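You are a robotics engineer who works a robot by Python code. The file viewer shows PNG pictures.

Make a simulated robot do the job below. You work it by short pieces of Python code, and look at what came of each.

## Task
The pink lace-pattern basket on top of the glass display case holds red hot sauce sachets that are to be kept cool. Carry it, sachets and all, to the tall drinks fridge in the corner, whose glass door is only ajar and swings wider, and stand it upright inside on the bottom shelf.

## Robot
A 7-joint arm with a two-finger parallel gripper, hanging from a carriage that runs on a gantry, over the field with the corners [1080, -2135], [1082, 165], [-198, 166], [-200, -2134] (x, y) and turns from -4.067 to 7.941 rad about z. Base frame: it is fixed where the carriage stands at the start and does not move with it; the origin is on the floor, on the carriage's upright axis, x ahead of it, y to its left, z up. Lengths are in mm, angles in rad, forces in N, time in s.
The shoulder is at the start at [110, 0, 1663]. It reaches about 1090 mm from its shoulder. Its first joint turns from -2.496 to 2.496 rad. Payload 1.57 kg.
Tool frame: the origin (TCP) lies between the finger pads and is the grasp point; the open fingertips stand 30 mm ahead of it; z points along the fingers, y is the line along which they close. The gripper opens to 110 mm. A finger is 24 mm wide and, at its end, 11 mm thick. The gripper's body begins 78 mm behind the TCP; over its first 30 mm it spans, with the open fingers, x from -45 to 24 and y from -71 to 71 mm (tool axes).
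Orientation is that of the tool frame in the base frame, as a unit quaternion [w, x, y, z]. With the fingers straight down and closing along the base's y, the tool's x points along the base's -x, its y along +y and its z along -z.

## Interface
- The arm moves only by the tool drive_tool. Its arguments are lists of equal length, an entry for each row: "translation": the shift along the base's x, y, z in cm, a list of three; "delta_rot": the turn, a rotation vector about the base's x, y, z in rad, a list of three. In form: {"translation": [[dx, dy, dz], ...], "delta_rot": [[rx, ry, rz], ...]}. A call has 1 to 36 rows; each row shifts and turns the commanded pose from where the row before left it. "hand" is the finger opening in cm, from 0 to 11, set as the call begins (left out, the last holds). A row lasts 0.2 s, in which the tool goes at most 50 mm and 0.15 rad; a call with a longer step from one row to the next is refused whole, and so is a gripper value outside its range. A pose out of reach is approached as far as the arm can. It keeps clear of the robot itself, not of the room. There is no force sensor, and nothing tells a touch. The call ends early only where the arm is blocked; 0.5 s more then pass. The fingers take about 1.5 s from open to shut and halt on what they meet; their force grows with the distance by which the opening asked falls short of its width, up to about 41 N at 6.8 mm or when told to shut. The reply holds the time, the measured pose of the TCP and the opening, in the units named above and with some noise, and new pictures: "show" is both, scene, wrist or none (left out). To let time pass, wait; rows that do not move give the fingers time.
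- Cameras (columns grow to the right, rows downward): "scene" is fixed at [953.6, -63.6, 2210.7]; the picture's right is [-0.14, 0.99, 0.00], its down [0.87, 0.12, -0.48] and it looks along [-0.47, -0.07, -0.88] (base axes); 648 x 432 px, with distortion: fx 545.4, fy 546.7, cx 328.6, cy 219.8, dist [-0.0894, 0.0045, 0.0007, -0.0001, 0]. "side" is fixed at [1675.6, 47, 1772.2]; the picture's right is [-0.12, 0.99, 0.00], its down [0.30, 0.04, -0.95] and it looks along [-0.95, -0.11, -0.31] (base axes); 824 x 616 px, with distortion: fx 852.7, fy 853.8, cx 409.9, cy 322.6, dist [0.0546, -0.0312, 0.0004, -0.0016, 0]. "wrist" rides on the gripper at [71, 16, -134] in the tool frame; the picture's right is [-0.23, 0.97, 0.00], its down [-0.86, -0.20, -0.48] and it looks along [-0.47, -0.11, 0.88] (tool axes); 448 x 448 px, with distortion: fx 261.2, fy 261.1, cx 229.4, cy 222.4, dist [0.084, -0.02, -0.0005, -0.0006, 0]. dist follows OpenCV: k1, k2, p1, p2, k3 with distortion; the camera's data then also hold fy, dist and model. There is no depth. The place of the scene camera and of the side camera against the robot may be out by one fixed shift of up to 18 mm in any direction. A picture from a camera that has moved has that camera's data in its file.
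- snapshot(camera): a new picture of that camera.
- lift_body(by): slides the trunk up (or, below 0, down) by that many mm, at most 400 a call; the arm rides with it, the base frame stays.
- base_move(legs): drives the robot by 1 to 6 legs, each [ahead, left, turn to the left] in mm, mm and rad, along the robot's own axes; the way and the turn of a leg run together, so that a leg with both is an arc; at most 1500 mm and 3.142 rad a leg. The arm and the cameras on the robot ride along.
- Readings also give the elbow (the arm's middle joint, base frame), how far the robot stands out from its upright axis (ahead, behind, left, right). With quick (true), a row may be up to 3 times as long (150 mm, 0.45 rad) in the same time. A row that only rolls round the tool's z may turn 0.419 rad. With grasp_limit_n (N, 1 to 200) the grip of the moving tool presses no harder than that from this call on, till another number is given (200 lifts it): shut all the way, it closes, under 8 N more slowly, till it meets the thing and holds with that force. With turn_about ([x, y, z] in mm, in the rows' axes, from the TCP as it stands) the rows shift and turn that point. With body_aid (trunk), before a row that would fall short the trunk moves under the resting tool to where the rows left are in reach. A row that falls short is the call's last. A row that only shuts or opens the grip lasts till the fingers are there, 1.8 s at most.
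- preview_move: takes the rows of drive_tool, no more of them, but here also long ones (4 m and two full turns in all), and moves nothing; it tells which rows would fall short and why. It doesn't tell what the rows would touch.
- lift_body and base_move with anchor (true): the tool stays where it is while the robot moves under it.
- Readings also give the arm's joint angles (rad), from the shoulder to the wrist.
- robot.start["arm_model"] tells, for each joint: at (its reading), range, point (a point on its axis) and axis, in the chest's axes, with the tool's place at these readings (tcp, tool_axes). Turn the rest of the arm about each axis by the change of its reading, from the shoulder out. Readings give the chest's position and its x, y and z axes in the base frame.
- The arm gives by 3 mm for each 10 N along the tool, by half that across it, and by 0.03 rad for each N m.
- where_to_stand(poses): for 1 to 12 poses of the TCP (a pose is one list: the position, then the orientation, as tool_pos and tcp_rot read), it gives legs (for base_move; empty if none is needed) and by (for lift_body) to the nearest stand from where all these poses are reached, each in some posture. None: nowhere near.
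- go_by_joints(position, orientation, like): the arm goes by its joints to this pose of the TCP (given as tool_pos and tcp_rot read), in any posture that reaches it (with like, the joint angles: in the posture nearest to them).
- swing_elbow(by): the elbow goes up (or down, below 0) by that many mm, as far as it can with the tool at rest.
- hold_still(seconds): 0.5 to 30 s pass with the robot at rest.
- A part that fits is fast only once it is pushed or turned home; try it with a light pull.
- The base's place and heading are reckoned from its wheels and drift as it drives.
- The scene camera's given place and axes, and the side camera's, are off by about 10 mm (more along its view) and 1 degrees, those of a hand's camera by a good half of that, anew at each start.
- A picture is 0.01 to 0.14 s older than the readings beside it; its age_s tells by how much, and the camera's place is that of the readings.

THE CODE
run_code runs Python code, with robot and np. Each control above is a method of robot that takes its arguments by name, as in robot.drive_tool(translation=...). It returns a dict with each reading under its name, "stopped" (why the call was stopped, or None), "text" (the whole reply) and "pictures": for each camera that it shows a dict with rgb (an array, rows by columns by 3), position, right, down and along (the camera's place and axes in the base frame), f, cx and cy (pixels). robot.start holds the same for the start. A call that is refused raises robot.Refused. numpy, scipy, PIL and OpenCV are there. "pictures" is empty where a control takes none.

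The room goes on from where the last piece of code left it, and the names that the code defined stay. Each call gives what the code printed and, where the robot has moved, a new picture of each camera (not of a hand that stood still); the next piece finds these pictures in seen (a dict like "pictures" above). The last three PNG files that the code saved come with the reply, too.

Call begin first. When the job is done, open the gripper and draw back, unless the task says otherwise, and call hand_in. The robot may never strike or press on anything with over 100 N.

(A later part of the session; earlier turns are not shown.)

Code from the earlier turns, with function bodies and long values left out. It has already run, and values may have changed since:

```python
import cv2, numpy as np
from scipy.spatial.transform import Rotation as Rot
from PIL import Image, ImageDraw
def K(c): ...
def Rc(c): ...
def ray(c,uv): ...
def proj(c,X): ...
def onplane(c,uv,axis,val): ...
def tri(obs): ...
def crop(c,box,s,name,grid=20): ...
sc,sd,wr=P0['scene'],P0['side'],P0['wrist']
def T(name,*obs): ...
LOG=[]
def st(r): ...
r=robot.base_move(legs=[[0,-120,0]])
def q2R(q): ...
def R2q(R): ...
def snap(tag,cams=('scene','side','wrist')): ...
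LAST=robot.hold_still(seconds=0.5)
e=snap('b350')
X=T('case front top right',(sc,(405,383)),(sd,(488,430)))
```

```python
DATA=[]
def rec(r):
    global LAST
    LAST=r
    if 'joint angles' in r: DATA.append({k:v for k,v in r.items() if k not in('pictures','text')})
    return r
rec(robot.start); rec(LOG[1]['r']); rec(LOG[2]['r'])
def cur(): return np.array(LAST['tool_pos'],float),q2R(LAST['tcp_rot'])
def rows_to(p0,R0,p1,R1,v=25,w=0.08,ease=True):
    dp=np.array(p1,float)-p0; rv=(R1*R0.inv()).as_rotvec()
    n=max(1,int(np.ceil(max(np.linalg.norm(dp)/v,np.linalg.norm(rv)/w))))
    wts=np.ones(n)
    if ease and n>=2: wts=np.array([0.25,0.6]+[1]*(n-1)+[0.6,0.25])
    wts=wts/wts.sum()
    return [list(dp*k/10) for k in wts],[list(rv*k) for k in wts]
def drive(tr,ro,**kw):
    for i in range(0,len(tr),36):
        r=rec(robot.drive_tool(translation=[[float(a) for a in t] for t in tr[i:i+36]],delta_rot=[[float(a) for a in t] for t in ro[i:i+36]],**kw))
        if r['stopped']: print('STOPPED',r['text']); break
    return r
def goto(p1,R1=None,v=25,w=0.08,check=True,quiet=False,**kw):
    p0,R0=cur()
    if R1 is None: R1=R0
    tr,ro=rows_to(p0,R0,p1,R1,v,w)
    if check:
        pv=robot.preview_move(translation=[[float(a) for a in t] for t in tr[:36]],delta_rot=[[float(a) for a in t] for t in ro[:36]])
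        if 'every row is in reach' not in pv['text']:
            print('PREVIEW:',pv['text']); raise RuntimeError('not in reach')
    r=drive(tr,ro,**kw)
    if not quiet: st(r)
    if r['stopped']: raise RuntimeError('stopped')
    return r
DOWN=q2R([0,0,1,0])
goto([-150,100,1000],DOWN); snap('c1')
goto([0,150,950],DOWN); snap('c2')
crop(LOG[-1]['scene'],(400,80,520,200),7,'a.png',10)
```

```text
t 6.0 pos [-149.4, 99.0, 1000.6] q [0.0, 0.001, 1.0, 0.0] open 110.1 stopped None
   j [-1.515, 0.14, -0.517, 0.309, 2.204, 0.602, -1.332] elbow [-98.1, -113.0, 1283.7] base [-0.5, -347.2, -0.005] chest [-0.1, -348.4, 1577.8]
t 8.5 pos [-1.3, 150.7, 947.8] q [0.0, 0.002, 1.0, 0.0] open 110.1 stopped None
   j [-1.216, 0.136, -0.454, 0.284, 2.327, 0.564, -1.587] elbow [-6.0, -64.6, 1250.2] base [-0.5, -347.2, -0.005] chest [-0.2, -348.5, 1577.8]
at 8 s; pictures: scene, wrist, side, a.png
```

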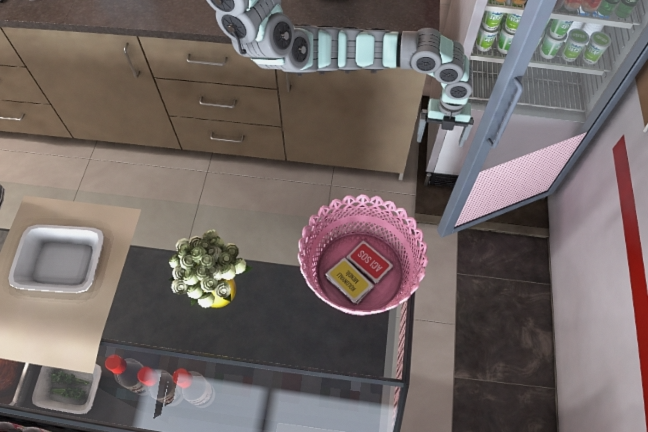

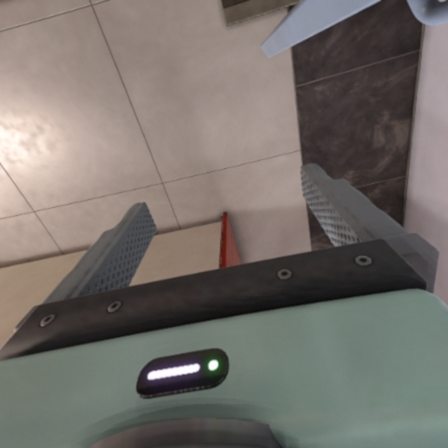

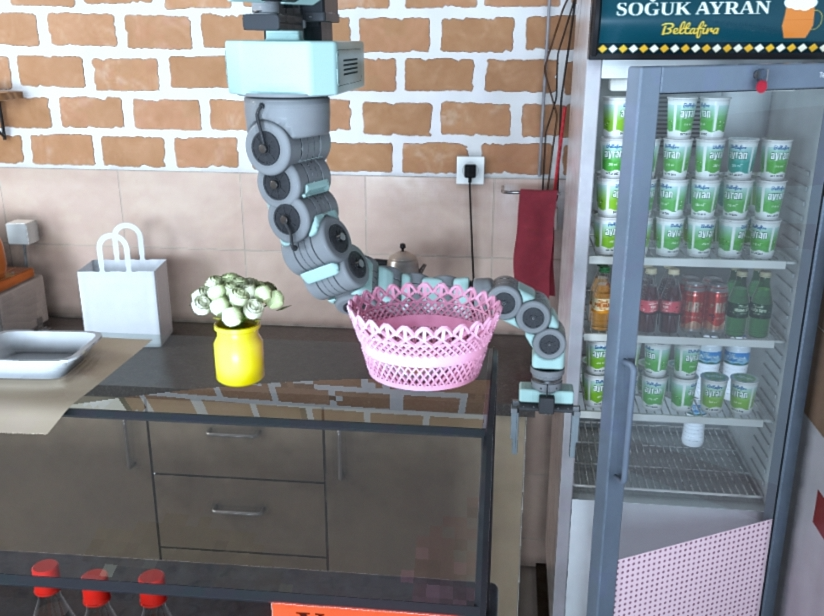

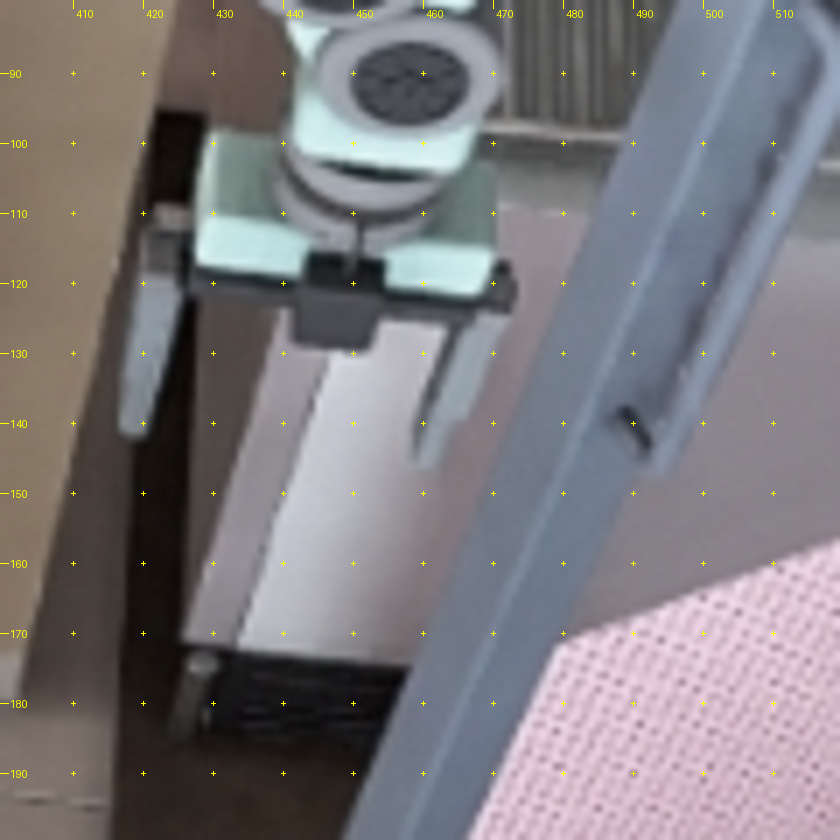

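```python
goto([200,170,1100],DOWN); snap('c3')
st(rec(robot.base_move(legs=[[0,250,0]]))); rec(robot.hold_still(seconds=0.5)); snap('c4')
def tips(e):
    r=e['r'];p=np.array(r['tool_pos']);R=q2R(r['tcp_rot']);o=r['opening']/2+5.5
    return p+R.apply([[-10,-o,30],[-10,o,30]])
def sheet(items,name,half=16,s=8,cols=4):
    W=2*half*s; rows=(len(items)+cols-1)//cols
    out=Image.new('RGB',(W*cols,(W+14)*rows))
    for i,(c,uv,lab) in enumerate(items):
        u,v=int(round(uv[0])),int(round(uv[1])); box=(u-half,v-half,u+half,v+half)
        im=Image.fromarray(c['rgb']).crop(box).resize((W,W),Image.BICUBIC); d=ImageDraw.Draw(im)
        for x in range((box[0]//5+1)*5,box[2],5):
            X=(x-box[0]+.5)*s
            if x%10==0: d.text((X-8,0),str(x),fill=(255,255,0))
            for y in range((box[1]//5+1)*5,box[3],5):
                Y=(y-box[1]+.5)*s; d.ellipse([X-1,Y-1,X+1,Y+1],fill=(255,255,0))
        for y in range((box[1]//10+1)*10,box[3],10):
            d.text((0,(y-box[1]+.5)*s-5),str(y),fill=(255,255,0))
        X=(uv[0]-box[0]+.5)*s;Y=(uv[1]-box[1]+.5)*s
        d.ellipse([X-3,Y-3,X+3,Y+3],outline=(255,0,0))
        out.paste(im,((i%cols)*W,(i//cols)*(W+14)+14)); ImageDraw.Draw(out).text(((i%cols)*W,(i//cols)*(W+14)),lab+' %.1f,%.1f'%tuple(uv),fill=(255,255,255))
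    out.save(name)
it=[]
for e in LOG[3:]:
    for cam,off in(('scene',(-9.5,-10)),('side',(-4.5,-10))):
        for k,uv in enumerate(proj(e[cam],tips(e))): it.append((e[cam],uv+off,f"{e['tag']} {cam} {k}"))
sheet(it,'a.png')
```

```text
t 11.8 pos [202.1, 169.5, 1100.9] q [-0.001, -0.002, 1.0, 0.0] open 110.1 stopped None
   j [-0.935, 0.187, -0.541, 0.368, 2.112, 0.693, -2.115] elbow [91.4, -17.6, 1337.1] base [-0.5, -347.2, -0.005] chest [-0.2, -348.5, 1577.8]
t 13.8 pos [204.9, 424.1, 1100.4] q [0.001, -0.001, 1.0, 0.0] open 110.1 stopped None
   j [-0.935, 0.185, -0.541, 0.368, 2.11, 0.693, -2.115] elbow [92.5, 238.7, 1334.5] base [2.7, -94.6, -0.005] chest [0.7, -90.7, 1577.2]
at 14 s; pictures: scene, wrist, side, a.png
```

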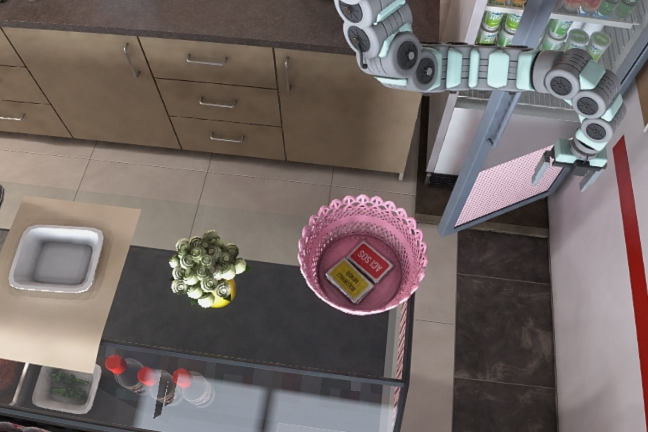

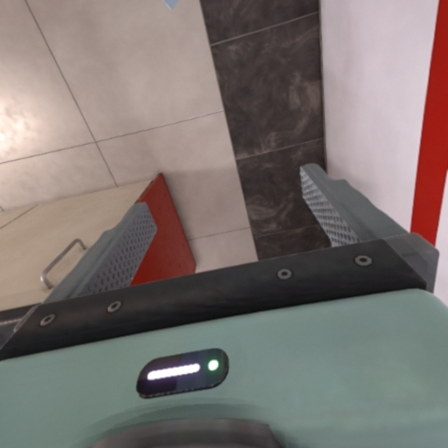

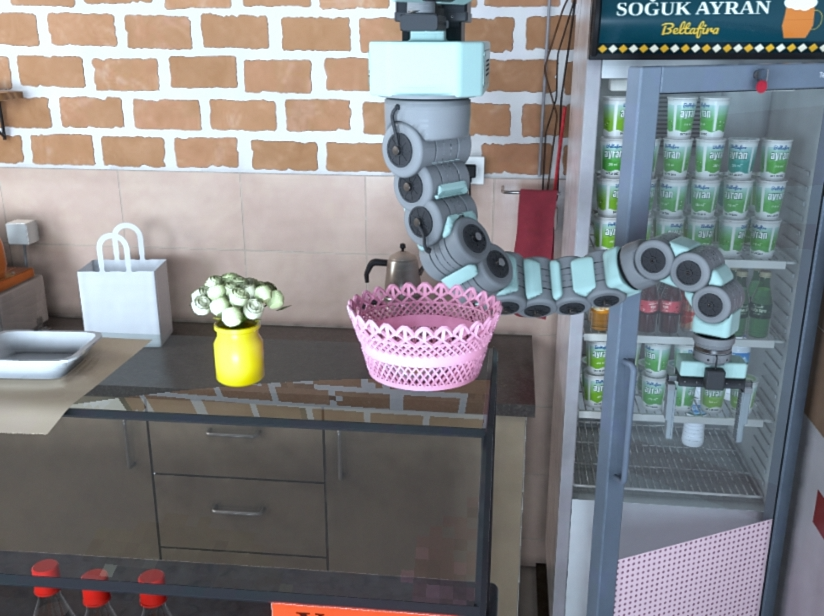

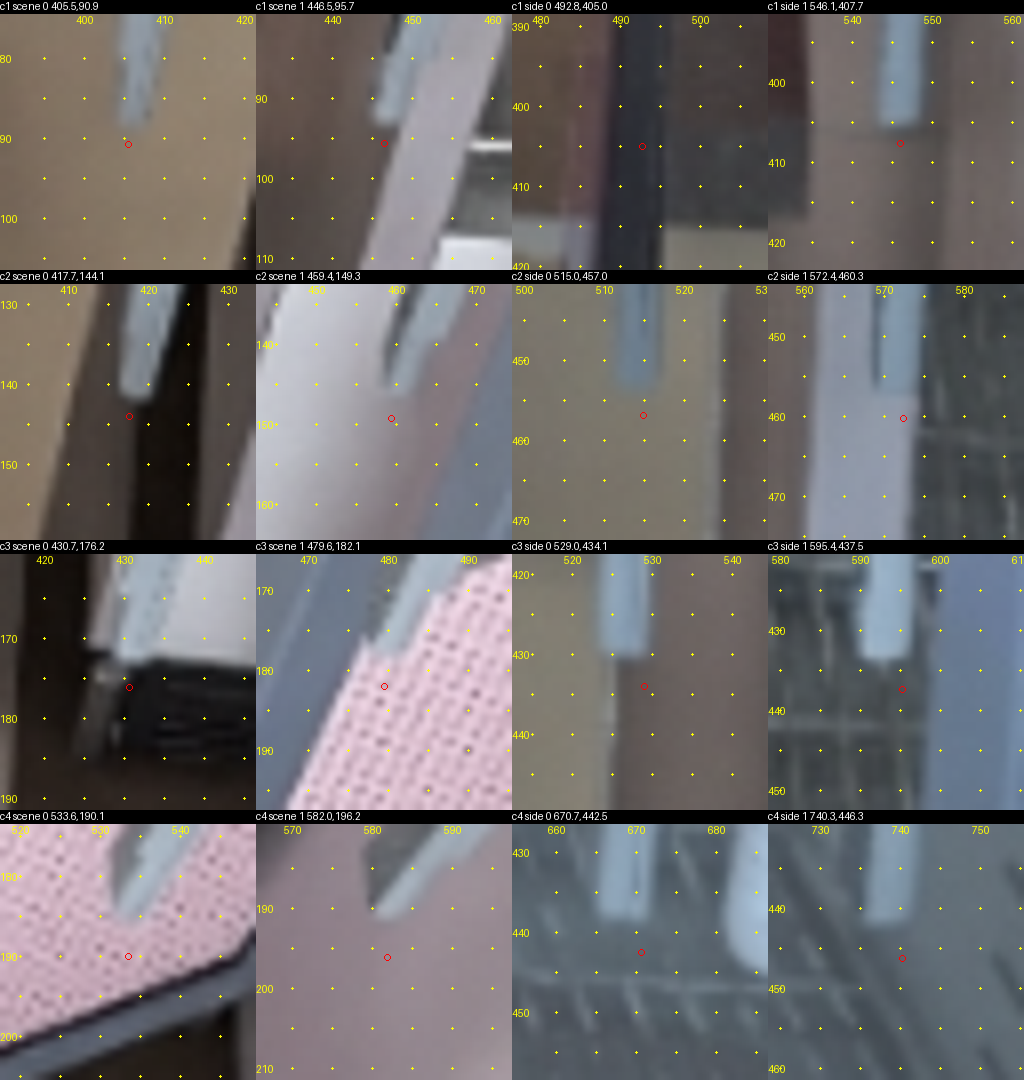

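```python
from scipy.optimize import least_squares
E={e['tag']:e for e in LOG}
TIP=[('c1','scene',0,(405.8,88.7)),('c1','scene',1,(447,93)),('c1','side',1,(545.8,405.5)),
('c2','scene',0,(418.4,141.8)),('c2','scene',1,(460.2,146.2)),('c2','side',0,(514.3,453.7)),('c2','side',1,(571.5,457.2)),
('c3','scene',0,(430.9,173)),('c3','scene',1,(479.4,178.3)),('c3','side',0,(526.5,430.4)),('c3','side',1,(593,433.6)),
('c4','scene',0,(533.6,185.7)),('c4','scene',1,(581.7,191.4)),('c4','side',0,(668.3,438.3)),('c4','side',1,(738.5,442)),
('b350','scene',0,(385.4,48.6)),('b350','scene',1,(424.6,53.2)),('b350','side',1,(514.1,378.8)),
('start','scene',1,(537,64.5)),('start','side',1,(659.5,384.3))]
PAIR={'shelf0 FL':((457,96),(573,485)),'shelf0 FR':((584,111),(762,497)),'sill L':((454,108),(571.5,499)),'sill R':((584,122),(763,511)),
'shelf1 strip R top':((603,70),(762.5,421)),'shelf1 strip R bot':((601.5,74.5),(762,426)),'shelf2 strip R bot':((631,28),(773,347)),
'pink top L':((479,172),(618,559.5)),'pink top R':((587,131),(772,518.5)),'handle top base':((515,77),(623,360)),'handle bot base':((488,139),(615,474)),
'red strip':((623,134),(817.5,489)),'case corner':((405,383),(488,430)),'far rim':((362,194),(424.5,281.5)),'near rim':((361,313.5),(424,326.5)),'paper':((140,209),(151,340)),
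'counter corner':((436.5,56),(535,405))}
def adj(c,x):
    d=dict(c); R=Rot.from_rotvec(x[3:6]); d['position']=np.array(c['position'])+x[:3]
    for k in('right','down','along'): d[k]=R.apply(c[k])
    return d
def fitcams():
    names=list(PAIR); X0=np.array([tri([(sc,PAIR[n][0]),(sd,PAIR[n][1])])[0] for n in names])
    def res(x):
        C={'scene':adj(sc,x[:6]),'side':adj(sd,x[6:12])}; X=x[12:].reshape(-1,3); o=[]
        for tag,cam,k,uv in TIP: o+=list((proj(C[cam],tips(E[tag])[k])[0]-uv)/0.6)
        o+=list(((proj(C['scene'],X)-np.array([PAIR[n][0] for n in names]))/1.2).ravel())
        o+=list(((proj(C['side'],X)-np.array([PAIR[n][1] for n in names]))/1.2).ravel())
        o+=list(x[:3]/12)+list(x[3:6]/0.012)+list(x[6:9]/12)+list(x[9:12]/0.012)
        return np.array(o)
    s=least_squares(res,np.r_[np.zeros(12),X0.ravel()],x_scale=np.r_[[1,1,1,.001,.001,.001]*2,np.ones(X0.size)],loss='soft_l1')
    print('cam',s.x[:3],s.x[3:6]*1000,s.x[6:9],s.x[9:12]*1000); print('tip res',s.fun[:2*len(TIP)]*.6)
    return adj(sc,s.x[:6]),adj(sd,s.x[6:12])
SC,SD=fitcams()
for n in PAIR: T(n,(SC,PAIR[n][0]),(SD,PAIR[n][1]))
```

```text
cam [ 6.3 15.4  0.6] [  0.1 -16.4 -14.3] [-3.4 18.  -9.4] [ -4.1 -10.4   1.2]
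tip res [ 0.  -0.1 -0.2 -0.1 -0.3 -0.6  0.  -0.2 -0.1  0.1 -0.3  0.4 -0.  -0.1 -0.   0.2  0.3  0.1  0.3  0.2  0.1  0.1 -0.1  0.   0.1 -0.2  0.2  0.  -0.3
 -0.3  0.2  0.1  0.1 -0.5  0.1 -0.2 -0.3  0.6  0.2  0.5]
shelf0 FL [-463.6  261.6  593.4] [0.5, 0.5]
shelf0 FR [-466.5  757.5  587.5] [2.0, 2.0]
sill L [-418.8  255.   575.2] [0.2, 0.2]
sill R [-426.5  755.8  569.7] [2.3, 2.3]
shelf1 strip R top [-469.1  735.7  808.2] [0.4, 0.4]
shelf1 strip R bot [-454.3  731.5  800.7] [0.3, 0.3]
shelf2 strip R bot [-450.7  732.5 1020.4] [1.1, 1.1]
pink top L [-135.6  346.6  581.9] [0.5, 0.5]
pink top R [-381.1  763.2  574.5] [0.0, 0.0]
handle top base [-108.1  320.7 1098.7] [1.7, 1.7]
handle bot base [-98.  317.9 826.8] [1.2, 1.2]
red strip [-258.   813.4  732.3] [1.0, 1.0]
case corner [ 781.9   48.2 1339.4] [0.2, 0.2]
far rim [ 506.4  -52.5 1435.7] [0.1, 0.1]
near rim [ 708.9  -33.3 1436.6] [0.5, 0.5]
paper [ 534.2 -453.9 1342.8] [0.6, 0.6]
counter corner [-399.4  143.7  855. ] [2.3, 2.3]
at 14 s; pictures: none, as the robot has not moved
```

```python
def Rx(a): c,s=np.cos(a),np.sin(a); return np.array([[1,0,0],[0,c,-s],[0,s,c]])
def Ry(a): c,s=np.cos(a),np.sin(a); return np.array([[c,0,s],[0,1,0],[-s,0,c]])
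def Rz(a): c,s=np.cos(a),np.sin(a); return np.array([[c,-s,0],[s,c,0],[0,0,1]])
am=robot.start['arm_model']; q0=am['at']
# find signs by orientation
import itertools
best=[]
for s3,s4,s5,s6,s7 in itertools.product([1,-1],repeat=5):
  for A6 in (Rx,Ry):
    offs=[]
    for d in DATA:
        q=d['joint angles']
        R=Rz(d['robot x, y, heading'][2])@Rz(-q[0])@Ry(-3*q[1])@Rx(s3*2*q[2])@Ry(s4*4*q[3])@Rz(s5*q[4])@A6(s6*3*q[5])@Rz(s7*q[6])
        offs.append(R.T@q2R(d['tcp_rot']).as_matrix())
    m=Rot.from_matrix(offs).mean(); err=np.abs((Rot.from_matrix(offs)*m.inv()).magnitude()).max()
    best.append((round(err,4),s3,s4,s5,s6,s7,A6.__name__,np.round(m.as_matrix(),2).tolist()))
best.sort(key=lambda t:t[0]); 
for b in best[:4]: print(b)
```

```text
(np.float64(0.0061), -1, -1, -1, -1, -1, 'Ry', [[-1.0, 0.0, 0.0], [0.0, 1.0, 0.0], [-0.0, 0.0, -1.0]])
(np.float64(0.2753), -1, -1, 1, 1, -1, 'Rx', [[-0.1, -0.99, 0.06], [-0.97, 0.11, 0.2], [-0.2, -0.04, -0.98]])
(np.float64(0.3807), 1, 1, 1, 1, 1, 'Ry', [[-0.57, 0.53, 0.63], [-0.35, -0.85, 0.39], [0.74, 0.01, 0.67]])
(np.float64(0.3938), 1, 1, -1, 1, -1, 'Ry', [[-0.96, -0.13, -0.23], [0.13, 0.54, -0.83], [0.23, -0.83, -0.51]])
at 14 s; pictures: none, as the robot has not moved
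```

```python
def dirs(q,h=0.):
    R=Rz(h)@Rz(-q[0]); D=[R]
    for i in range(3): R=R@Ry(-q[1]); D.append(R)
    for i in range(2): R=R@Rx(-q[2]); D.append(R)
    for i in range(4): R=R@Ry(-q[3]); D.append(R)
    R=R@Rz(-q[4])
    for i in range(3): R=R@Ry(-q[5]); D.append(R)
    R=R@Rz(-q[6])@np.diag([-1,1,-1.])
    return np.array([-M[:,2] for M in D]),R
# links: 0 d1,1-2 L2,3 d2,4 L3,5 d3,6-8 L4,9 d4,10-11 L6,12 d6
G=[0,1,1,2,3,4,5,5,5,6,7,7,8]
def shoulder(d):
    return np.array(d['chest position'])+np.array(d['chest axes']).T@[110,0,85]
def fitarm(ne):
    A=[];b=[]
    for d in DATA:
        D,_=dirs(d['joint angles'],d['robot x, y, heading'][2]); s=shoulder(d)
        for n,tg in((13,d['tool_pos']),(ne,d['elbow'])):
            M=np.zeros((3,9))
            for i in range(n): M[:,G[i]]+=D[i]
            A.append(M);b.append(np.array(tg)-s)
    A=np.vstack(A);b=np.concatenate(b); pr=np.array([140,70,70,70,70,65,100,60,200.])
    x=np.linalg.lstsq(np.vstack([A,np.eye(9)*0.02]),np.r_[b,pr*0.02],rcond=None)[0]
    return x,np.abs(A@x-b).max()
for ne in (6,7,8,9): print(ne,*fitarm(ne))
```

```text
6 [-433.9  402.4   91.1 -342.2  463.2  -10.5  178.    63.1  252.3] 42.377021426521935
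7 [-441.4  409.7   79.  -324.8  438.2    5.7  158.4   51.4  258. ] 41.094098290495424
8 [-52.6 166.1  11.5  39.3  41.2 102.3  94.7  24.  282.5] 25.150268285500673
9 [ 38.2 108.3  47.8  21.8  92.3  64.1 127.9  63.7 235.7] 2.439575994548562
at 14 s; pictures: none, as the robot has not moved
```

```python
crop(sc,(420,190,480,250),14,'a.png',5)
crop(sd,(590,40,824,130),5,'b.png',10)
for nm,uv in (('door bottom outer corner',(441.5,236.5)),('door bottom inner corner',(437,230)),('door bottom hinge',(551,194))):
    print(nm,[onplane(SC,uv,2,z) for z in (100,130,160)])
# vertical edges: intersect planes of two cameras
def vline(o1,o2):
    (p1,d1),(p2,d2)=ray(*o1),ray(*o2)
    t=np.linalg.solve(np.array([d1[:2],-d2[:2]]).T,(p2-p1)[:2]); return (p1+t[0]*d1),(p2+t[1]*d2)[2]
W1,W2,W3=E['start']['wrist'],E['b120']['wrist'],E['b350']['wrist']
T('door bottom inner corner',(SC,(437,230)),(W1,(221.5,150.5)),(W2,(256,142)),(W3,(319,122.5)))
T('door bottom outer corner',(SC,(441.5,236.5)),(W2,(247,149)),(W3,(307,134)),(E['c2']['wrist'],(268,57)))
```

```text
door bottom outer corner [array([-108.1,  301.2,  100. ]), array([-93. , 296.3, 130. ]), array([-77.8, 291.3, 160. ])]
door bottom inner corner [array([-137. ,  280.7,  100. ]), array([-121.4,  276.1,  130. ]), array([-105.8,  271.4,  160. ])]
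door bottom hinge [array([-385. ,  793.3,  100. ]), array([-365.9,  781.4,  130. ]), array([-346.8,  769.4,  160. ])]
door bottom inner corner [-145.9  311.1   94.8] [29.4, 4.0, 10.6, 23.1]
door bottom outer corner [-112.3  295.2   77.8] [11.1, 15.1, 7.4, 20.8]
at 14 s; pictures: a.png, b.png
```

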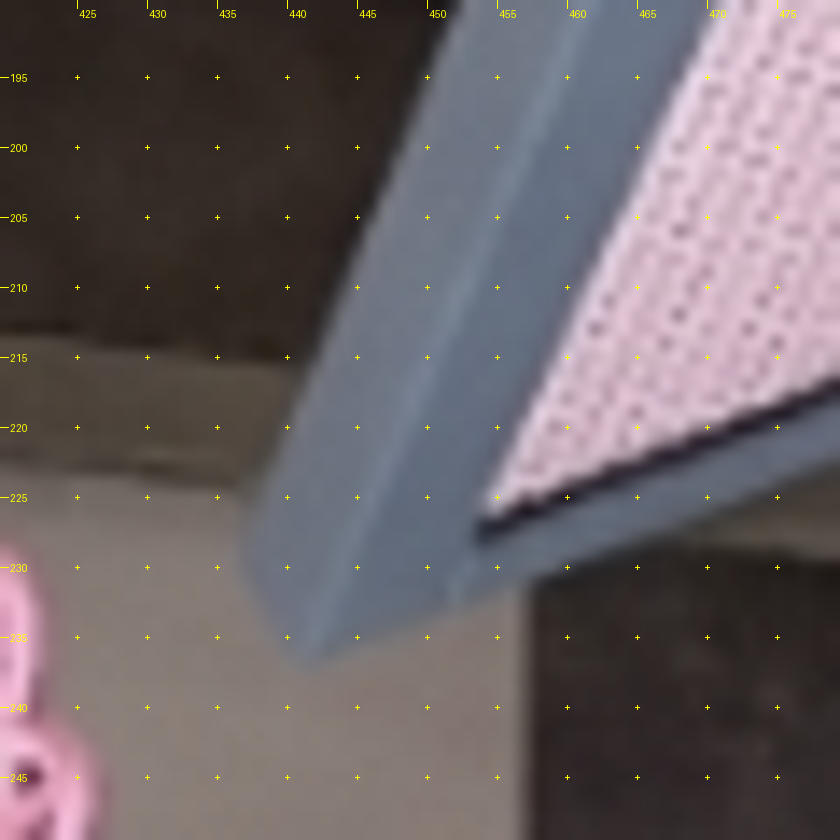

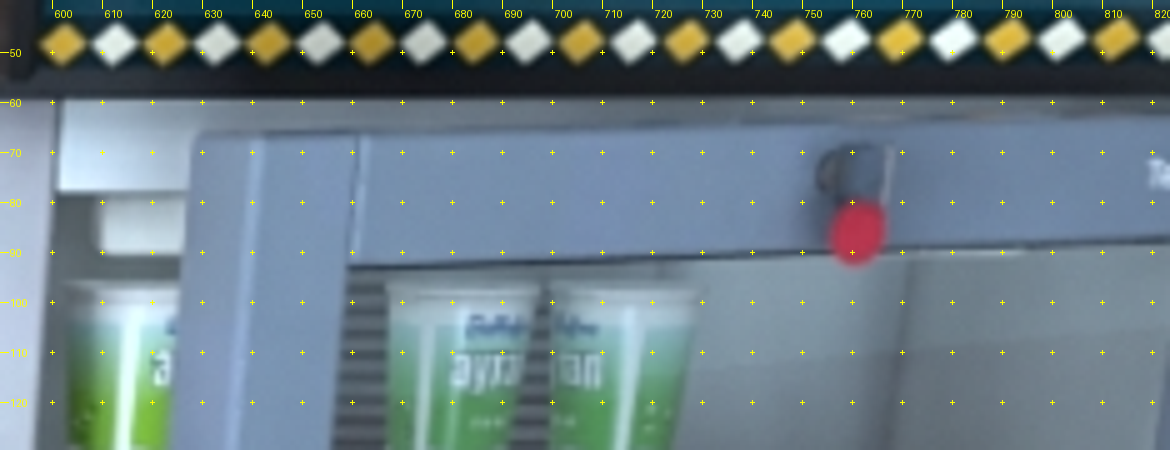

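```python
for d in DATA: print(d['stands out'],d['robot x, y, heading'])
def ori(yaw,pitch,roll=0.):
    """tool z points at compass yaw (deg), pitch deg below horizontal; tool x (camera) up for roll=0"""
    y,p=np.radians(yaw),np.radians(pitch)
    z=np.array([np.cos(y)*np.cos(p),np.sin(y)*np.cos(p),-np.sin(p)]); x=np.array([np.cos(y)*np.sin(p),np.sin(y)*np.sin(p),np.cos(p)])
    return Rot.from_matrix(np.array([x,np.cross(z,x),z]).T)*Rot.from_rotvec([0,0,np.radians(roll)])
st(rec(robot.base_move(legs=[[0,-450,0]])))
p,R=cur()
goto([100,50,1100],ori(150,60),v=25,w=0.08); snap('d1')
for ne in (9,): print(ne,*fitarm(ne))
```

```text
[344.0, 398.0, 446.0, 100.0] [-0.5, 0.2, 0.002]
[344.0, 398.0, 444.0, 101.0] [1.9, -120.6, 0.001]
[344.0, 398.0, 445.0, 100.0] [-1.4, -348.6, -0.003]
[344.0, 246.0, 518.0, 100.0] [-0.5, -347.2, -0.005]
[344.0, 140.0, 570.0, 100.0] [-0.5, -347.2, -0.005]
[344.0, 140.0, 589.0, 106.0] [-0.5, -347.2, -0.005]
[344.0, 140.0, 588.0, 106.0] [2.7, -94.6, -0.005]
[344.0, 140.0, 589.0, 106.0] [2.7, -94.1, -0.005]
t 17.0 pos [197.7, -10.5, 1101.4] q [0.0, -0.006, 1.0, 0.001] open 110.1 stopped None
   j [-0.937, 0.185, -0.541, 0.368, 2.11, 0.693, -2.115] elbow [88.0, -195.8, 1336.4] base [-2.4, -530.2, 0.001] chest [0.1, -528.7, 1577.1]
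t 20.1 pos [99.4, 50.8, 1099.0] q [-0.249, 0.247, 0.934, 0.065] open 110.1 stopped None
   j [-0.778, 0.147, -0.546, 0.351, 2.67, 0.646, -1.48] elbow [119.2, -212.6, 1313.0] base [-2.4, -530.7, 0.001] chest [-0.2, -529.2, 1584.4]
9 [ 50.2  96.4  54.4  31.3  87.2  64.1 128.1  63.7 236.1] 2.656079979766915
at 20 s; pictures: scene, wrist, side
```

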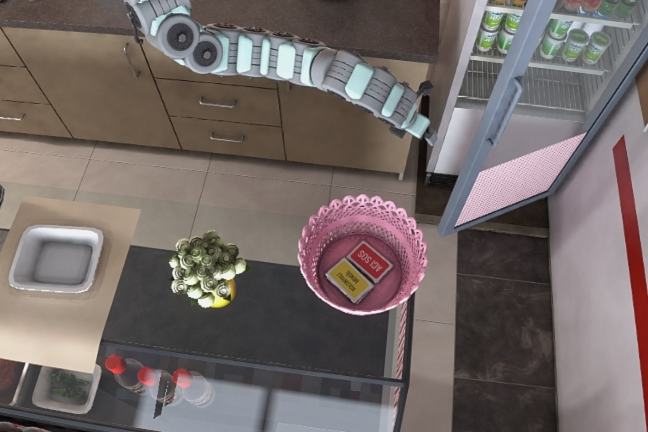

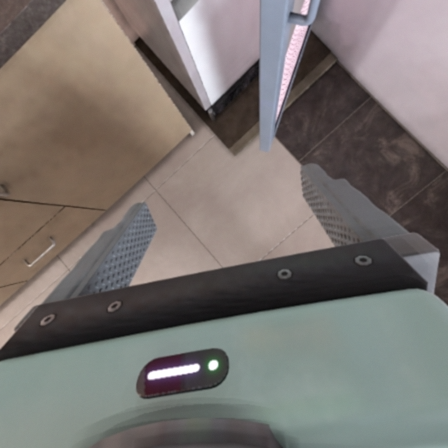

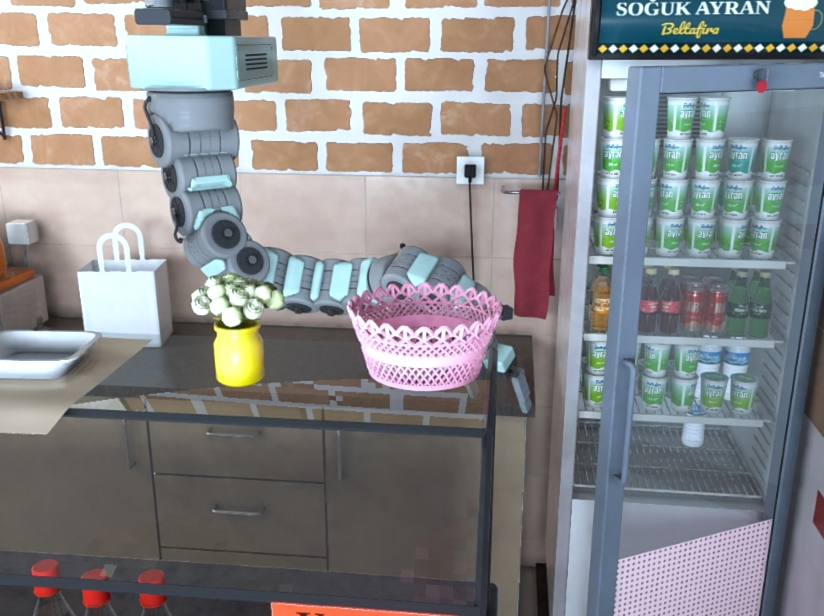

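```python
def fitarm(ne=9,w=0.15):
    A=[];b=[]
    for d in DATA:
        D,_=dirs(d['joint angles'],d['robot x, y, heading'][2]); s=shoulder(d)
        for n,tg in((13,d['tool_pos']),(ne,d['elbow'])):
            M=np.zeros((3,9))
            for i in range(n): M[:,G[i]]+=D[i]
            A.append(M);b.append(np.array(tg)-s)
    A=np.vstack(A);b=np.concatenate(b); pr=np.array([100,68,70,64,64,64,128,64,236.])
    x=np.linalg.lstsq(np.vstack([A,np.eye(9)*w]),np.r_[b,pr*w],rcond=None)[0]
    return x,np.abs(A@x-b).max()
LK,err=fitarm(); print(LK,err)
RNG=np.array(am['range'])
def fk(q,base):
    # base: x,y,heading,chest z
    D,R=dirs(q,base[2]); s=np.array([base[0]+110*np.cos(base[2]),base[1]+110*np.sin(base[2]),base[3]+85])
    pts=np.vstack([s,s+np.cumsum(D*LK[G][:,None],axis=0)]); return pts,R
def ik(p,R,base,q0,wq=0.02,margin=0.0):
    Rm=R.as_matrix(); sc_=np.array([1,3,2,4,1,3,1.])
    def res(q):
        pts,Rq=fk(q,base)
        return np.r_[(pts[-1]-p)/100,Rot.from_matrix(Rq@Rm.T).as_rotvec()*2,wq*(q-q0)*sc_]
    lo,hi=RNG[:,0]+margin/sc_,RNG[:,1]-margin/sc_
    s=least_squares(res,np.clip(q0,lo+1e-4,hi-1e-4),bounds=(lo,hi))
    return s.x,np.linalg.norm(s.fun[:3])*100,np.linalg.norm(s.fun[3:6])/2
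def curbase(): 
    b=LAST['robot x, y, heading']; c=LAST['chest position']; return np.array([c[0],c[1],b[2],c[2]])
HINGE=np.array([-400.,785.])
def doorpose(a,rad=555,z=1200,pitch=25):
    u=np.array([np.sin(np.radians(a)),-np.cos(np.radians(a))]); p=HINGE+rad*u
    return np.array([p[0],p[1],z]),ori(90+a,pitch)
def pose7(p,R): return [float(a) for a in p]+R2q(R)
poses=[doorpose(30.5,700)]+[doorpose(a) for a in (30.5,45,60,70)]
print(robot.where_to_stand(poses=[pose7(*p) for p in poses])['text'])
for base in ([0,-530,0,1584],[100,-300,0,1600],[100,-200,0,1640],[150,-200,0.5,1600],[150,-250,0,1600]):
    q=np.array(LAST['joint angles']); print('base',base)
    for p,R in poses:
        q,ep,er=ik(p,R,base,q); print('  ',np.round(q,2).tolist(),round(ep,1),round(er,3),'elbow',fk(q,base)[0][9])
e=LOG[-1]
sheet([(e[cam],proj(C,tips(e))[k],cam) for cam,C in(('scene',SC),('side',SD)) for k in(0,1)],'a.png')
```

```text
[ 87.   61.7  70.4  64.   67.4  64.4 128.7  63.3 236.7] 2.6527610736542755
legs: [[450.0, 525.0, 0.0]]
by: 0.0
base [0, -530, 0, 1584]
   [-0.92, 0.09, -0.63, 0.32, 2.86, 0.35, -1.07] 1.0 0.028 elbow [  20.3 -244.4 1305.6]
   [-1.31, 0.51, -0.29, -0.14, 2.21, -0.08, 0.81] 0.2 0.002 elbow [  70.3  -79.9 1433.7]
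   [-1.55, 0.46, 0.02, -0.03, 1.27, -0.2, 1.55] 49.7 0.184 elbow [ 131.3  -69.8 1400.2]
   [-1.47, 0.47, 0.02, -0.03, 1.23, -0.19, 1.46] 149.3 0.528 elbow [ 165.4  -68.  1416. ]
   [-1.45, 0.48, 0.02, -0.03, 1.2, -0.18, 1.41] 228.6 0.752 elbow [ 173.6  -66.5 1425.7]
base [100, -300, 0, 1600]
   [-1.99, -0.04, -0.63, 0.62, 2.84, 0.37, -1.12] 0.1 0.0 elbow [  14.1 -240.9 1297.1]
   [-1.62, 0.06, -0.51, 0.43, 2.8, 0.3, -0.77] 0.0 0.0 elbow [   9.4 -124.  1280.8]
   [-0.93, 0.1, -0.63, 0.29, 2.86, 0.38, -1.12] 4.6 0.116 elbow [ 114.6   -8.7 1325.4]
   [-0.64, 0.22, -0.63, 0.14, 2.86, 0.29, -0.96] 52.0 0.46 elbow [ 207.1   44.6 1356.8]
   [-1.45, 0.46, 0.03, -0.02, 1.2, -0.31, 1.37] 69.2 0.364 elbow [ 279.7  155.8 1418.1]
base [100, -200, 0, 1640]
   [-2.35, -0.14, -0.35, 0.65, 2.86, 0.3, -0.44] 1.6 0.02 elbow [ 116.7 -241.1 1254.2]
   [-1.91, -0.02, -0.48, 0.51, 2.86, 0.29, -0.78] 0.1 0.001 elbow [  13.4 -124.8 1287.4]
   [-1.21, 0.02, -0.63, 0.44, 2.86, 0.47, -1.35] 3.7 0.111 elbow [  67.6   17.7 1343.9]
   [-0.67, 0.12, -0.63, 0.24, 2.86, 0.43, -1.31] 24.5 0.313 elbow [ 184.4  112.8 1366.1]
   [-0.56, 0.19, -0.63, 0.15, 2.86, 0.34, -1.22] 67.8 0.562 elbow [ 223.9  134.6 1383.1]
base [150, -200, 0.5, 1600]
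   [-2.24, -0.14, -0.19, 0.65, 2.38, 0.31, 0.31] 16.7 0.089 elbow [ 202.4 -188.6 1194.5]
   [-1.85, -0.0, -0.13, 0.57, 2.78, 0.37, 0.02] 0.0 0.0 elbow [ 107.2  -69.3 1204.7]
   [-1.05, 0.01, -0.63, 0.54, 2.86, 0.5, -1.3] 2.8 0.058 elbow [  70.4   17.8 1311.4]
   [-0.4, 0.1, -0.63, 0.35, 2.86, 0.53, -1.34] 12.9 0.225 elbow [ 180.4  148.8 1335.3]
   [-0.22, 0.17, -0.63, 0.24, 2.86, 0.45, -1.27] 43.7 0.456 elbow [ 227.7  182.4 1351. ]
base [150, -250, 0, 1600]
   [-2.28, -0.04, -0.63, 0.63, 2.71, 0.31, -0.95] 0.1 0.0 elbow [  60.4 -249.8 1295.9]
   [-1.82, 0.05, -0.52, 0.45, 2.66, 0.28, -0.64] 0.0 0.0 elbow [  33.9 -122.1 1279.7]
   [-1.15, 0.07, -0.63, 0.37, 2.86, 0.41, -1.18] 2.4 0.068 elbow [ 116.2   -0.8 1317.5]
   [-0.75, 0.18, -0.63, 0.19, 2.86, 0.35, -1.06] 33.0 0.36 elbow [ 221.2   81.5 1347.3]
   [-0.68, 0.26, -0.61, 0.11, 2.86, 0.26, -0.91] 77.8 0.632 elbow [ 259.6  106.9 1368.2]
at 20 s; pictures: scene, wrist, side, a.png
```

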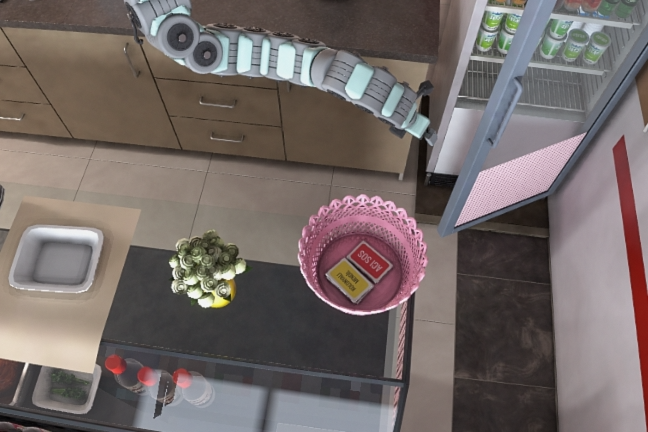

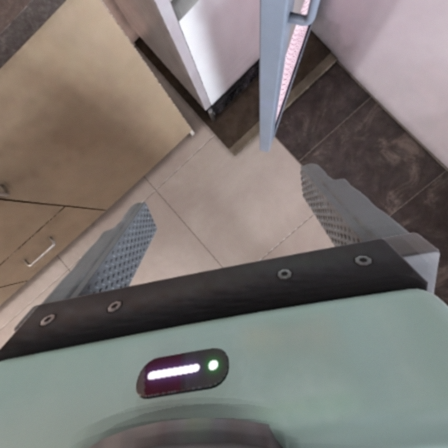

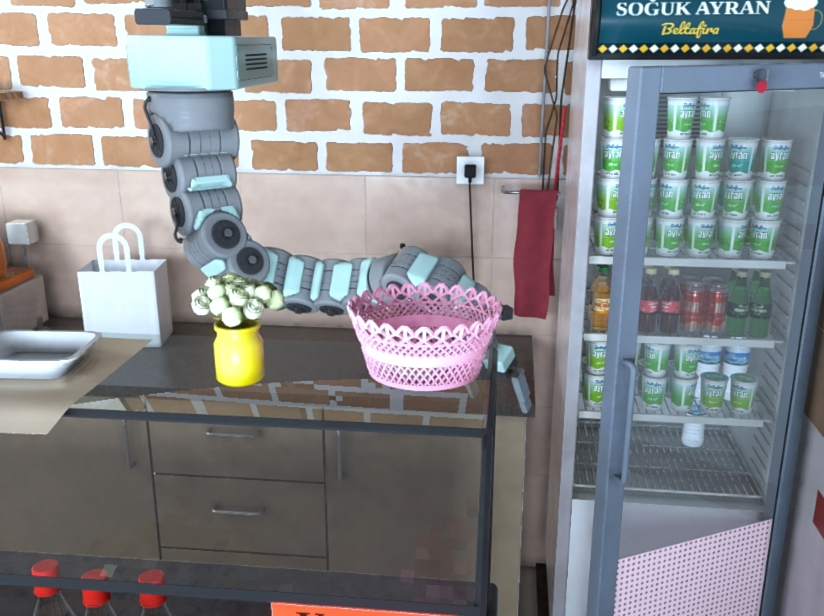

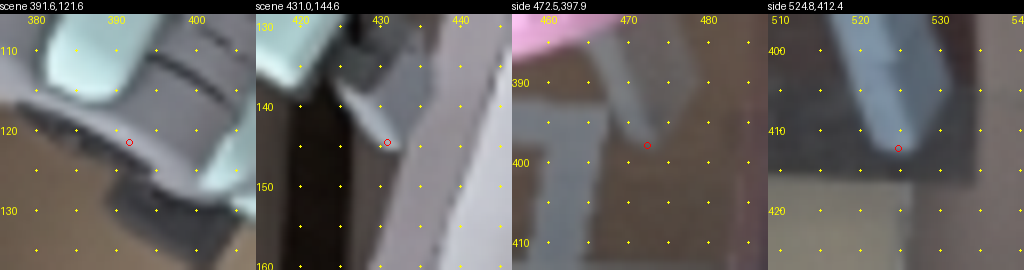

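```python
def dbox(P,lo,hi):
    P=np.atleast_2d(P); d=np.maximum(np.array(lo)-P,P-np.array(hi)); return np.linalg.norm(np.maximum(d,0),axis=1)+np.minimum(d.max(1),0)
def ddoor(P,a):
    u=np.array([np.sin(np.radians(a)),-np.cos(np.radians(a))]); n=np.array([-u[1],u[0]]); Q=np.atleast_2d(P).copy(); xy=Q[:,:2]-HINGE
    return dbox(np.c_[xy@u,xy@n,Q[:,2]],[0,-25,100],[580,25,1700])
OBS={'case':([470,-2000,0],[800,60,1345]),'caselow':([370,-2000,0],[1100,75,960]),'basket':([500,-150,1340],[715,62,1440]),'flowers':([580,-370,1340],[760,-190,1510]),
'counter':([-1100,-2000,0],[-395,150,895]),'fridgeL':([-1100,205,0],[-420,257,2000]),'fridgeR':([-1100,757,0],[-420,810,2000]),'fridgeUp':([-1100,205,800],[-452,810,2000]),'fridgeTop':([-1100,205,1640],[-380,810,2050]),'fridgeLow':([-1100,205,0],[-420,810,590]),'wall':([-1100,812,0],[2000,1000,2500])}
RAD=np.array([95,85,75,72,68,65,62,60,58,55,52,50,50.])
def clear(q,base,a=None,skip=()):
    pts,_=fk(q,base); P=np.vstack([pts[:13],(pts[9]+pts[10])/2,pts[12]+(pts[13]-pts[12])*0.25]); rad=np.r_[RAD,50,50]
    o={k:float((dbox(P,*b)-rad).min()) for k,b in OBS.items() if k not in skip}
    if a is not None: o['door']=float((ddoor(P,a)-rad).min())
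    k=min(o,key=o.get); return o[k],k
SCL=np.array([1,3,2,4,1,3,1.])
def jm(q): return float((np.minimum(q-RNG[:,0],RNG[:,1]-q)*SCL).min())
import time
t0=time.time(); out=[]
for bx,by in ((150,-150),(200,-50),(250,0),(250,-100),(200,60),(300,50)):
  for h in (0.8,1.57):
    for z,cz in ((1200,1650),(1200,1550),(720,1300)):
        base=[bx,by,h,cz]; q=np.array([h-2.3,0.05,0,0.4,2.0,0.3,0]); ok=True; m=9;c=999;qs=[]
        for a,rad in ((30.5,680),(30.5,555),(42,555),(54,555),(65,555)):
            q,ep,er=ik(*doorpose(a,rad,z),base,q,margin=0.15); qs.append(np.round(q,2).tolist())
            if ep>2 or er>0.02: ok=False;break
            m=min(m,jm(q)); c=min(c,clear(q,base,a)[0])
        if ok: out.append((base,z,round(m,2),round(c),qs[0],qs[-1]))
for o in out: print(o)
print(time.time()-t0)
```

```text
([150, -150, 0.8, 1300], 720, 0.15, -43, [-1.71, -0.19, -0.28, 0.51, 2.21, 0.11, 0.5], [-1.08, 0.24, 0.3, 0.07, 1.7, -0.44, 1.21])
([150, -150, 1.57, 1300], 720, 0.15, -15, [-0.93, -0.26, -0.26, 0.54, 2.35, 0.07, 0.45], [-0.21, 0.21, 0.34, 0.09, 1.72, -0.48, 1.19])
([200, -50, 0.8, 1300], 720, 0.15, -73, [-2.31, -0.14, -0.3, 0.49, 1.52, 0.28, 1.31], [-1.71, -0.03, 0.54, 0.19, 2.61, -0.29, 1.39])
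([200, -50, 1.57, 1300], 720, 0.15, -58, [-1.88, -0.19, -0.35, 0.52, 1.4, 0.34, 1.51], [-0.67, -0.04, 0.54, 0.22, 2.53, -0.33, 1.36])
([250, 0, 0.8, 1300], 720, 0.15, -81, [-2.31, -0.09, -0.37, 0.43, 1.29, 0.3, 1.42], [-1.75, -0.09, 0.55, 0.28, 2.71, -0.18, 1.43])
([250, 0, 1.57, 1300], 720, 0.15, -54, [-1.95, -0.13, -0.33, 0.48, 1.39, 0.4, 1.53], [-0.68, -0.1, 0.55, 0.31, 2.62, -0.23, 1.41])
([250, -100, 1.57, 1300], 720, 0.15, -53, [-1.53, -0.17, -0.27, 0.51, 1.61, 0.27, 1.28], [-0.83, 0.02, 0.52, 0.16, 2.45, -0.35, 1.37])
([200, 60, 0.8, 1300], 720, 0.15, -60, [-2.31, -0.15, -0.53, 0.42, 0.78, 0.28, 1.72], [-1.45, -0.13, 0.55, 0.36, 2.61, -0.18, 1.44])
([300, 50, 0.8, 1300], 720, 0.15, -68, [-2.31, -0.04, -0.38, 0.37, 1.2, 0.35, 1.53], [-1.8, -0.12, 0.55, 0.35, 2.71, -0.08, 1.48])
([300, 50, 1.57, 1300], 720, 0.15, -46, [-1.97, -0.06, -0.31, 0.43, 1.4, 0.45, 1.55], [-0.71, -0.14, 0.55, 0.39, 2.6, -0.14, 1.46])
9.665353298187256
at 20 s; pictures: none, as the robot has not moved
```

```python
def clearvec(q,base,a=None,skip=()):
    pts,_=fk(q,base); P=np.vstack([pts[:13],(pts[9]+pts[10])/2,pts[12]+(pts[13]-pts[12])*0.25]); rad=np.r_[RAD,50,50]
    o=[dbox(P,*b)-rad for k,b in OBS.items() if k not in skip]
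    if a is not None: o.append(ddoor(P,a)-rad)
    return np.min(o,axis=0),pts
def plan(poses,doors,base0,q0,want=90,mj=0.3,skip=(),fix=None,ws=0.03,nfev=60):
    n=len(poses)
    def res(x):
        base=x[:4]*[100,100,1,100]; Q=x[4:].reshape(n,7); o=[]
        for i,((p,R),a) in enumerate(zip(poses,doors)):
            c,pts=clearvec(Q[i],base,a,skip); Rq=dirs(Q[i],base[2])[1]
            m=np.minimum(Q[i]-RNG[:,0],RNG[:,1]-Q[i])*SCL
            o+=[(pts[-1]-p)/20,Rot.from_matrix(Rq@R.as_matrix().T).as_rotvec()*10,np.maximum(want-c[:13],0)/150,np.maximum(mj-m,0),0.02*Q[i]*[1,0,2,0,0,0,0]]
            if i: o.append(ws*(Q[i]-Q[i-1])*SCL)
        return np.concatenate(o)
    lo=np.r_[-1.9,-20,-3,10.7,np.tile(RNG[:,0],n)];hi=np.r_[10,1.55,4,16.5,np.tile(RNG[:,1],n)]
    if fix:
        for k,v in fix.items(): s_=[100,100,1,100][k]; lo[k]=v/s_-1e-3;hi[k]=v/s_+1e-3
    x0=np.r_[np.array(base0)/[100,100,1,100],np.tile(q0,n)]
    s=least_squares(res,np.clip(x0,lo+1e-4,hi-1e-4),bounds=(lo,hi),max_nfev=nfev)
    base=s.x[:4]*[100,100,1,100]; Q=s.x[4:].reshape(n,7)
    print('cost %.3f'%s.cost,'base',np.round(base,2).tolist())
    for q,(p,R),a in zip(Q,poses,doors):
        pts,Rq=fk(q,base); print('    ',np.round(q,2).tolist(),'e %.1f'%np.linalg.norm(pts[-1]-p),'jm %.2f'%jm(q),'clr %d %s'%clear(q,base,a,skip),'elbow',pts[9])
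    return base,Q
t0=time.time()
for z,pitch in ((1200,25),(720,25)):
    arc=((30.5,660),(30.5,555),(45,555),(60,555))
    poses=[doorpose(a,r_,z,pitch) for a,r_ in arc]
    for q0_ in ([-0.3,0.05,0,0.4,2.0,0.3,0],[0,0.05,0.2,0.3,-2.,-0.3,2.]):
        plan(poses,[a for a,_ in arc],[150,-200,1.2,z+400],q0_,nfev=40); print(time.time()-t0)
```

```text
cost 0.584 base [406.33, -137.79, 2.14, 1534.03]
     [-0.99, 0.02, -0.5, 0.65, 1.76, 0.32, 0.07] e 1.8 jm 0.00 clr 63 case elbow [ 168.6 -167.9 1231.1]
     [-0.6, 0.06, -0.35, 0.57, 2.13, 0.37, 0.05] e 0.1 jm 0.30 clr 75 case elbow [ 111.9  -65.6 1204.4]
     [-0.1, 0.02, -0.5, 0.65, 2.78, 0.47, -0.9] e 2.9 jm 0.00 clr 59 case elbow [ 139.4   15.8 1231.6]
     [0.72, 0.08, -0.63, 0.52, 2.86, 0.62, -1.32] e 3.1 jm 0.00 clr 49 case elbow [ 195.5  183.9 1280.3]
8.490558862686157
cost 0.060 base [101.31, -298.72, 1.92, 1649.98]
     [0.46, -0.16, 0.18, 0.64, -2.44, 0.31, -0.34] e 0.4 jm 0.02 clr 191 door elbow [ 116.7 -196.9 1240.3]
     [0.07, -0.06, 0.36, 0.57, -2.65, 0.27, 0.28] e 0.3 jm 0.22 clr 86 door elbow [ 148.8  -67.5 1264.8]
     [0.17, 0.04, 0.48, 0.39, -1.39, 0.27, -0.89] e 0.2 jm 0.30 clr 86 door elbow [ 222.     4.4 1303.4]
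     [-2.18, -0.34, 0.11, -0.08, -2.1, -0.46, 1.45] e 0.8 jm 0.22 clr 86 door elbow [ 247.9  174.1 1373.1]
15.429932832717896
cost 0.002 base [226.02, -156.39, 1.47, 1415.05]
     [-0.79, -0.13, -0.2, 0.35, 0.72, 0.08, 2.09] e 0.0 jm 0.85 clr 89 caselow elbow [ 187.7 -136.7  946.2]
     [-0.7, -0.04, -0.17, 0.3, 0.98, 0.07, 1.87] e 0.0 jm 0.91 clr 85 door elbow [135.1 -52.8 936.5]
     [-0.23, -0.03, -0.03, 0.31, 1.35, -0.19, 1.46] e 0.0 jm 1.17 clr 85 door elbow [213.4  23.7 927.7]
     [-0.0, 0.19, 0.05, 0.08, 1.51, -0.36, 0.98] e 0.0 jm 0.97 clr 85 door elbow [290.1 217.1 980. ]
21.647668600082397
cost 0.006 base [50.7, -88.99, 2.15, 1369.55]
     [-0.15, -0.32, 0.16, 0.46, -2.02, -0.12, -0.73] e 0.0 jm 0.30 clr 124 caselow elbow [ 184.5 -118.2  969.4]
     [0.26, -0.22, 0.16, 0.46, -1.42, 0.04, -1.51] e 0.1 jm 0.58 clr 85 door elbow [ 88.6 -88.2 926.5]
     [-0.5, -0.29, 0.49, 0.31, -2.14, -0.19, 0.23] e 0.1 jm 0.29 clr 85 door elbow [ 241.6  108.3 1010.8]
     [-1.57, -0.29, 0.12, 0.02, -2.19, -0.45, 0.81] e 0.0 jm 0.39 clr 85 door elbow [237.9 246.7 999.3]
30.790591716766357
at 20 s; pictures: none, as the robot has not moved
```

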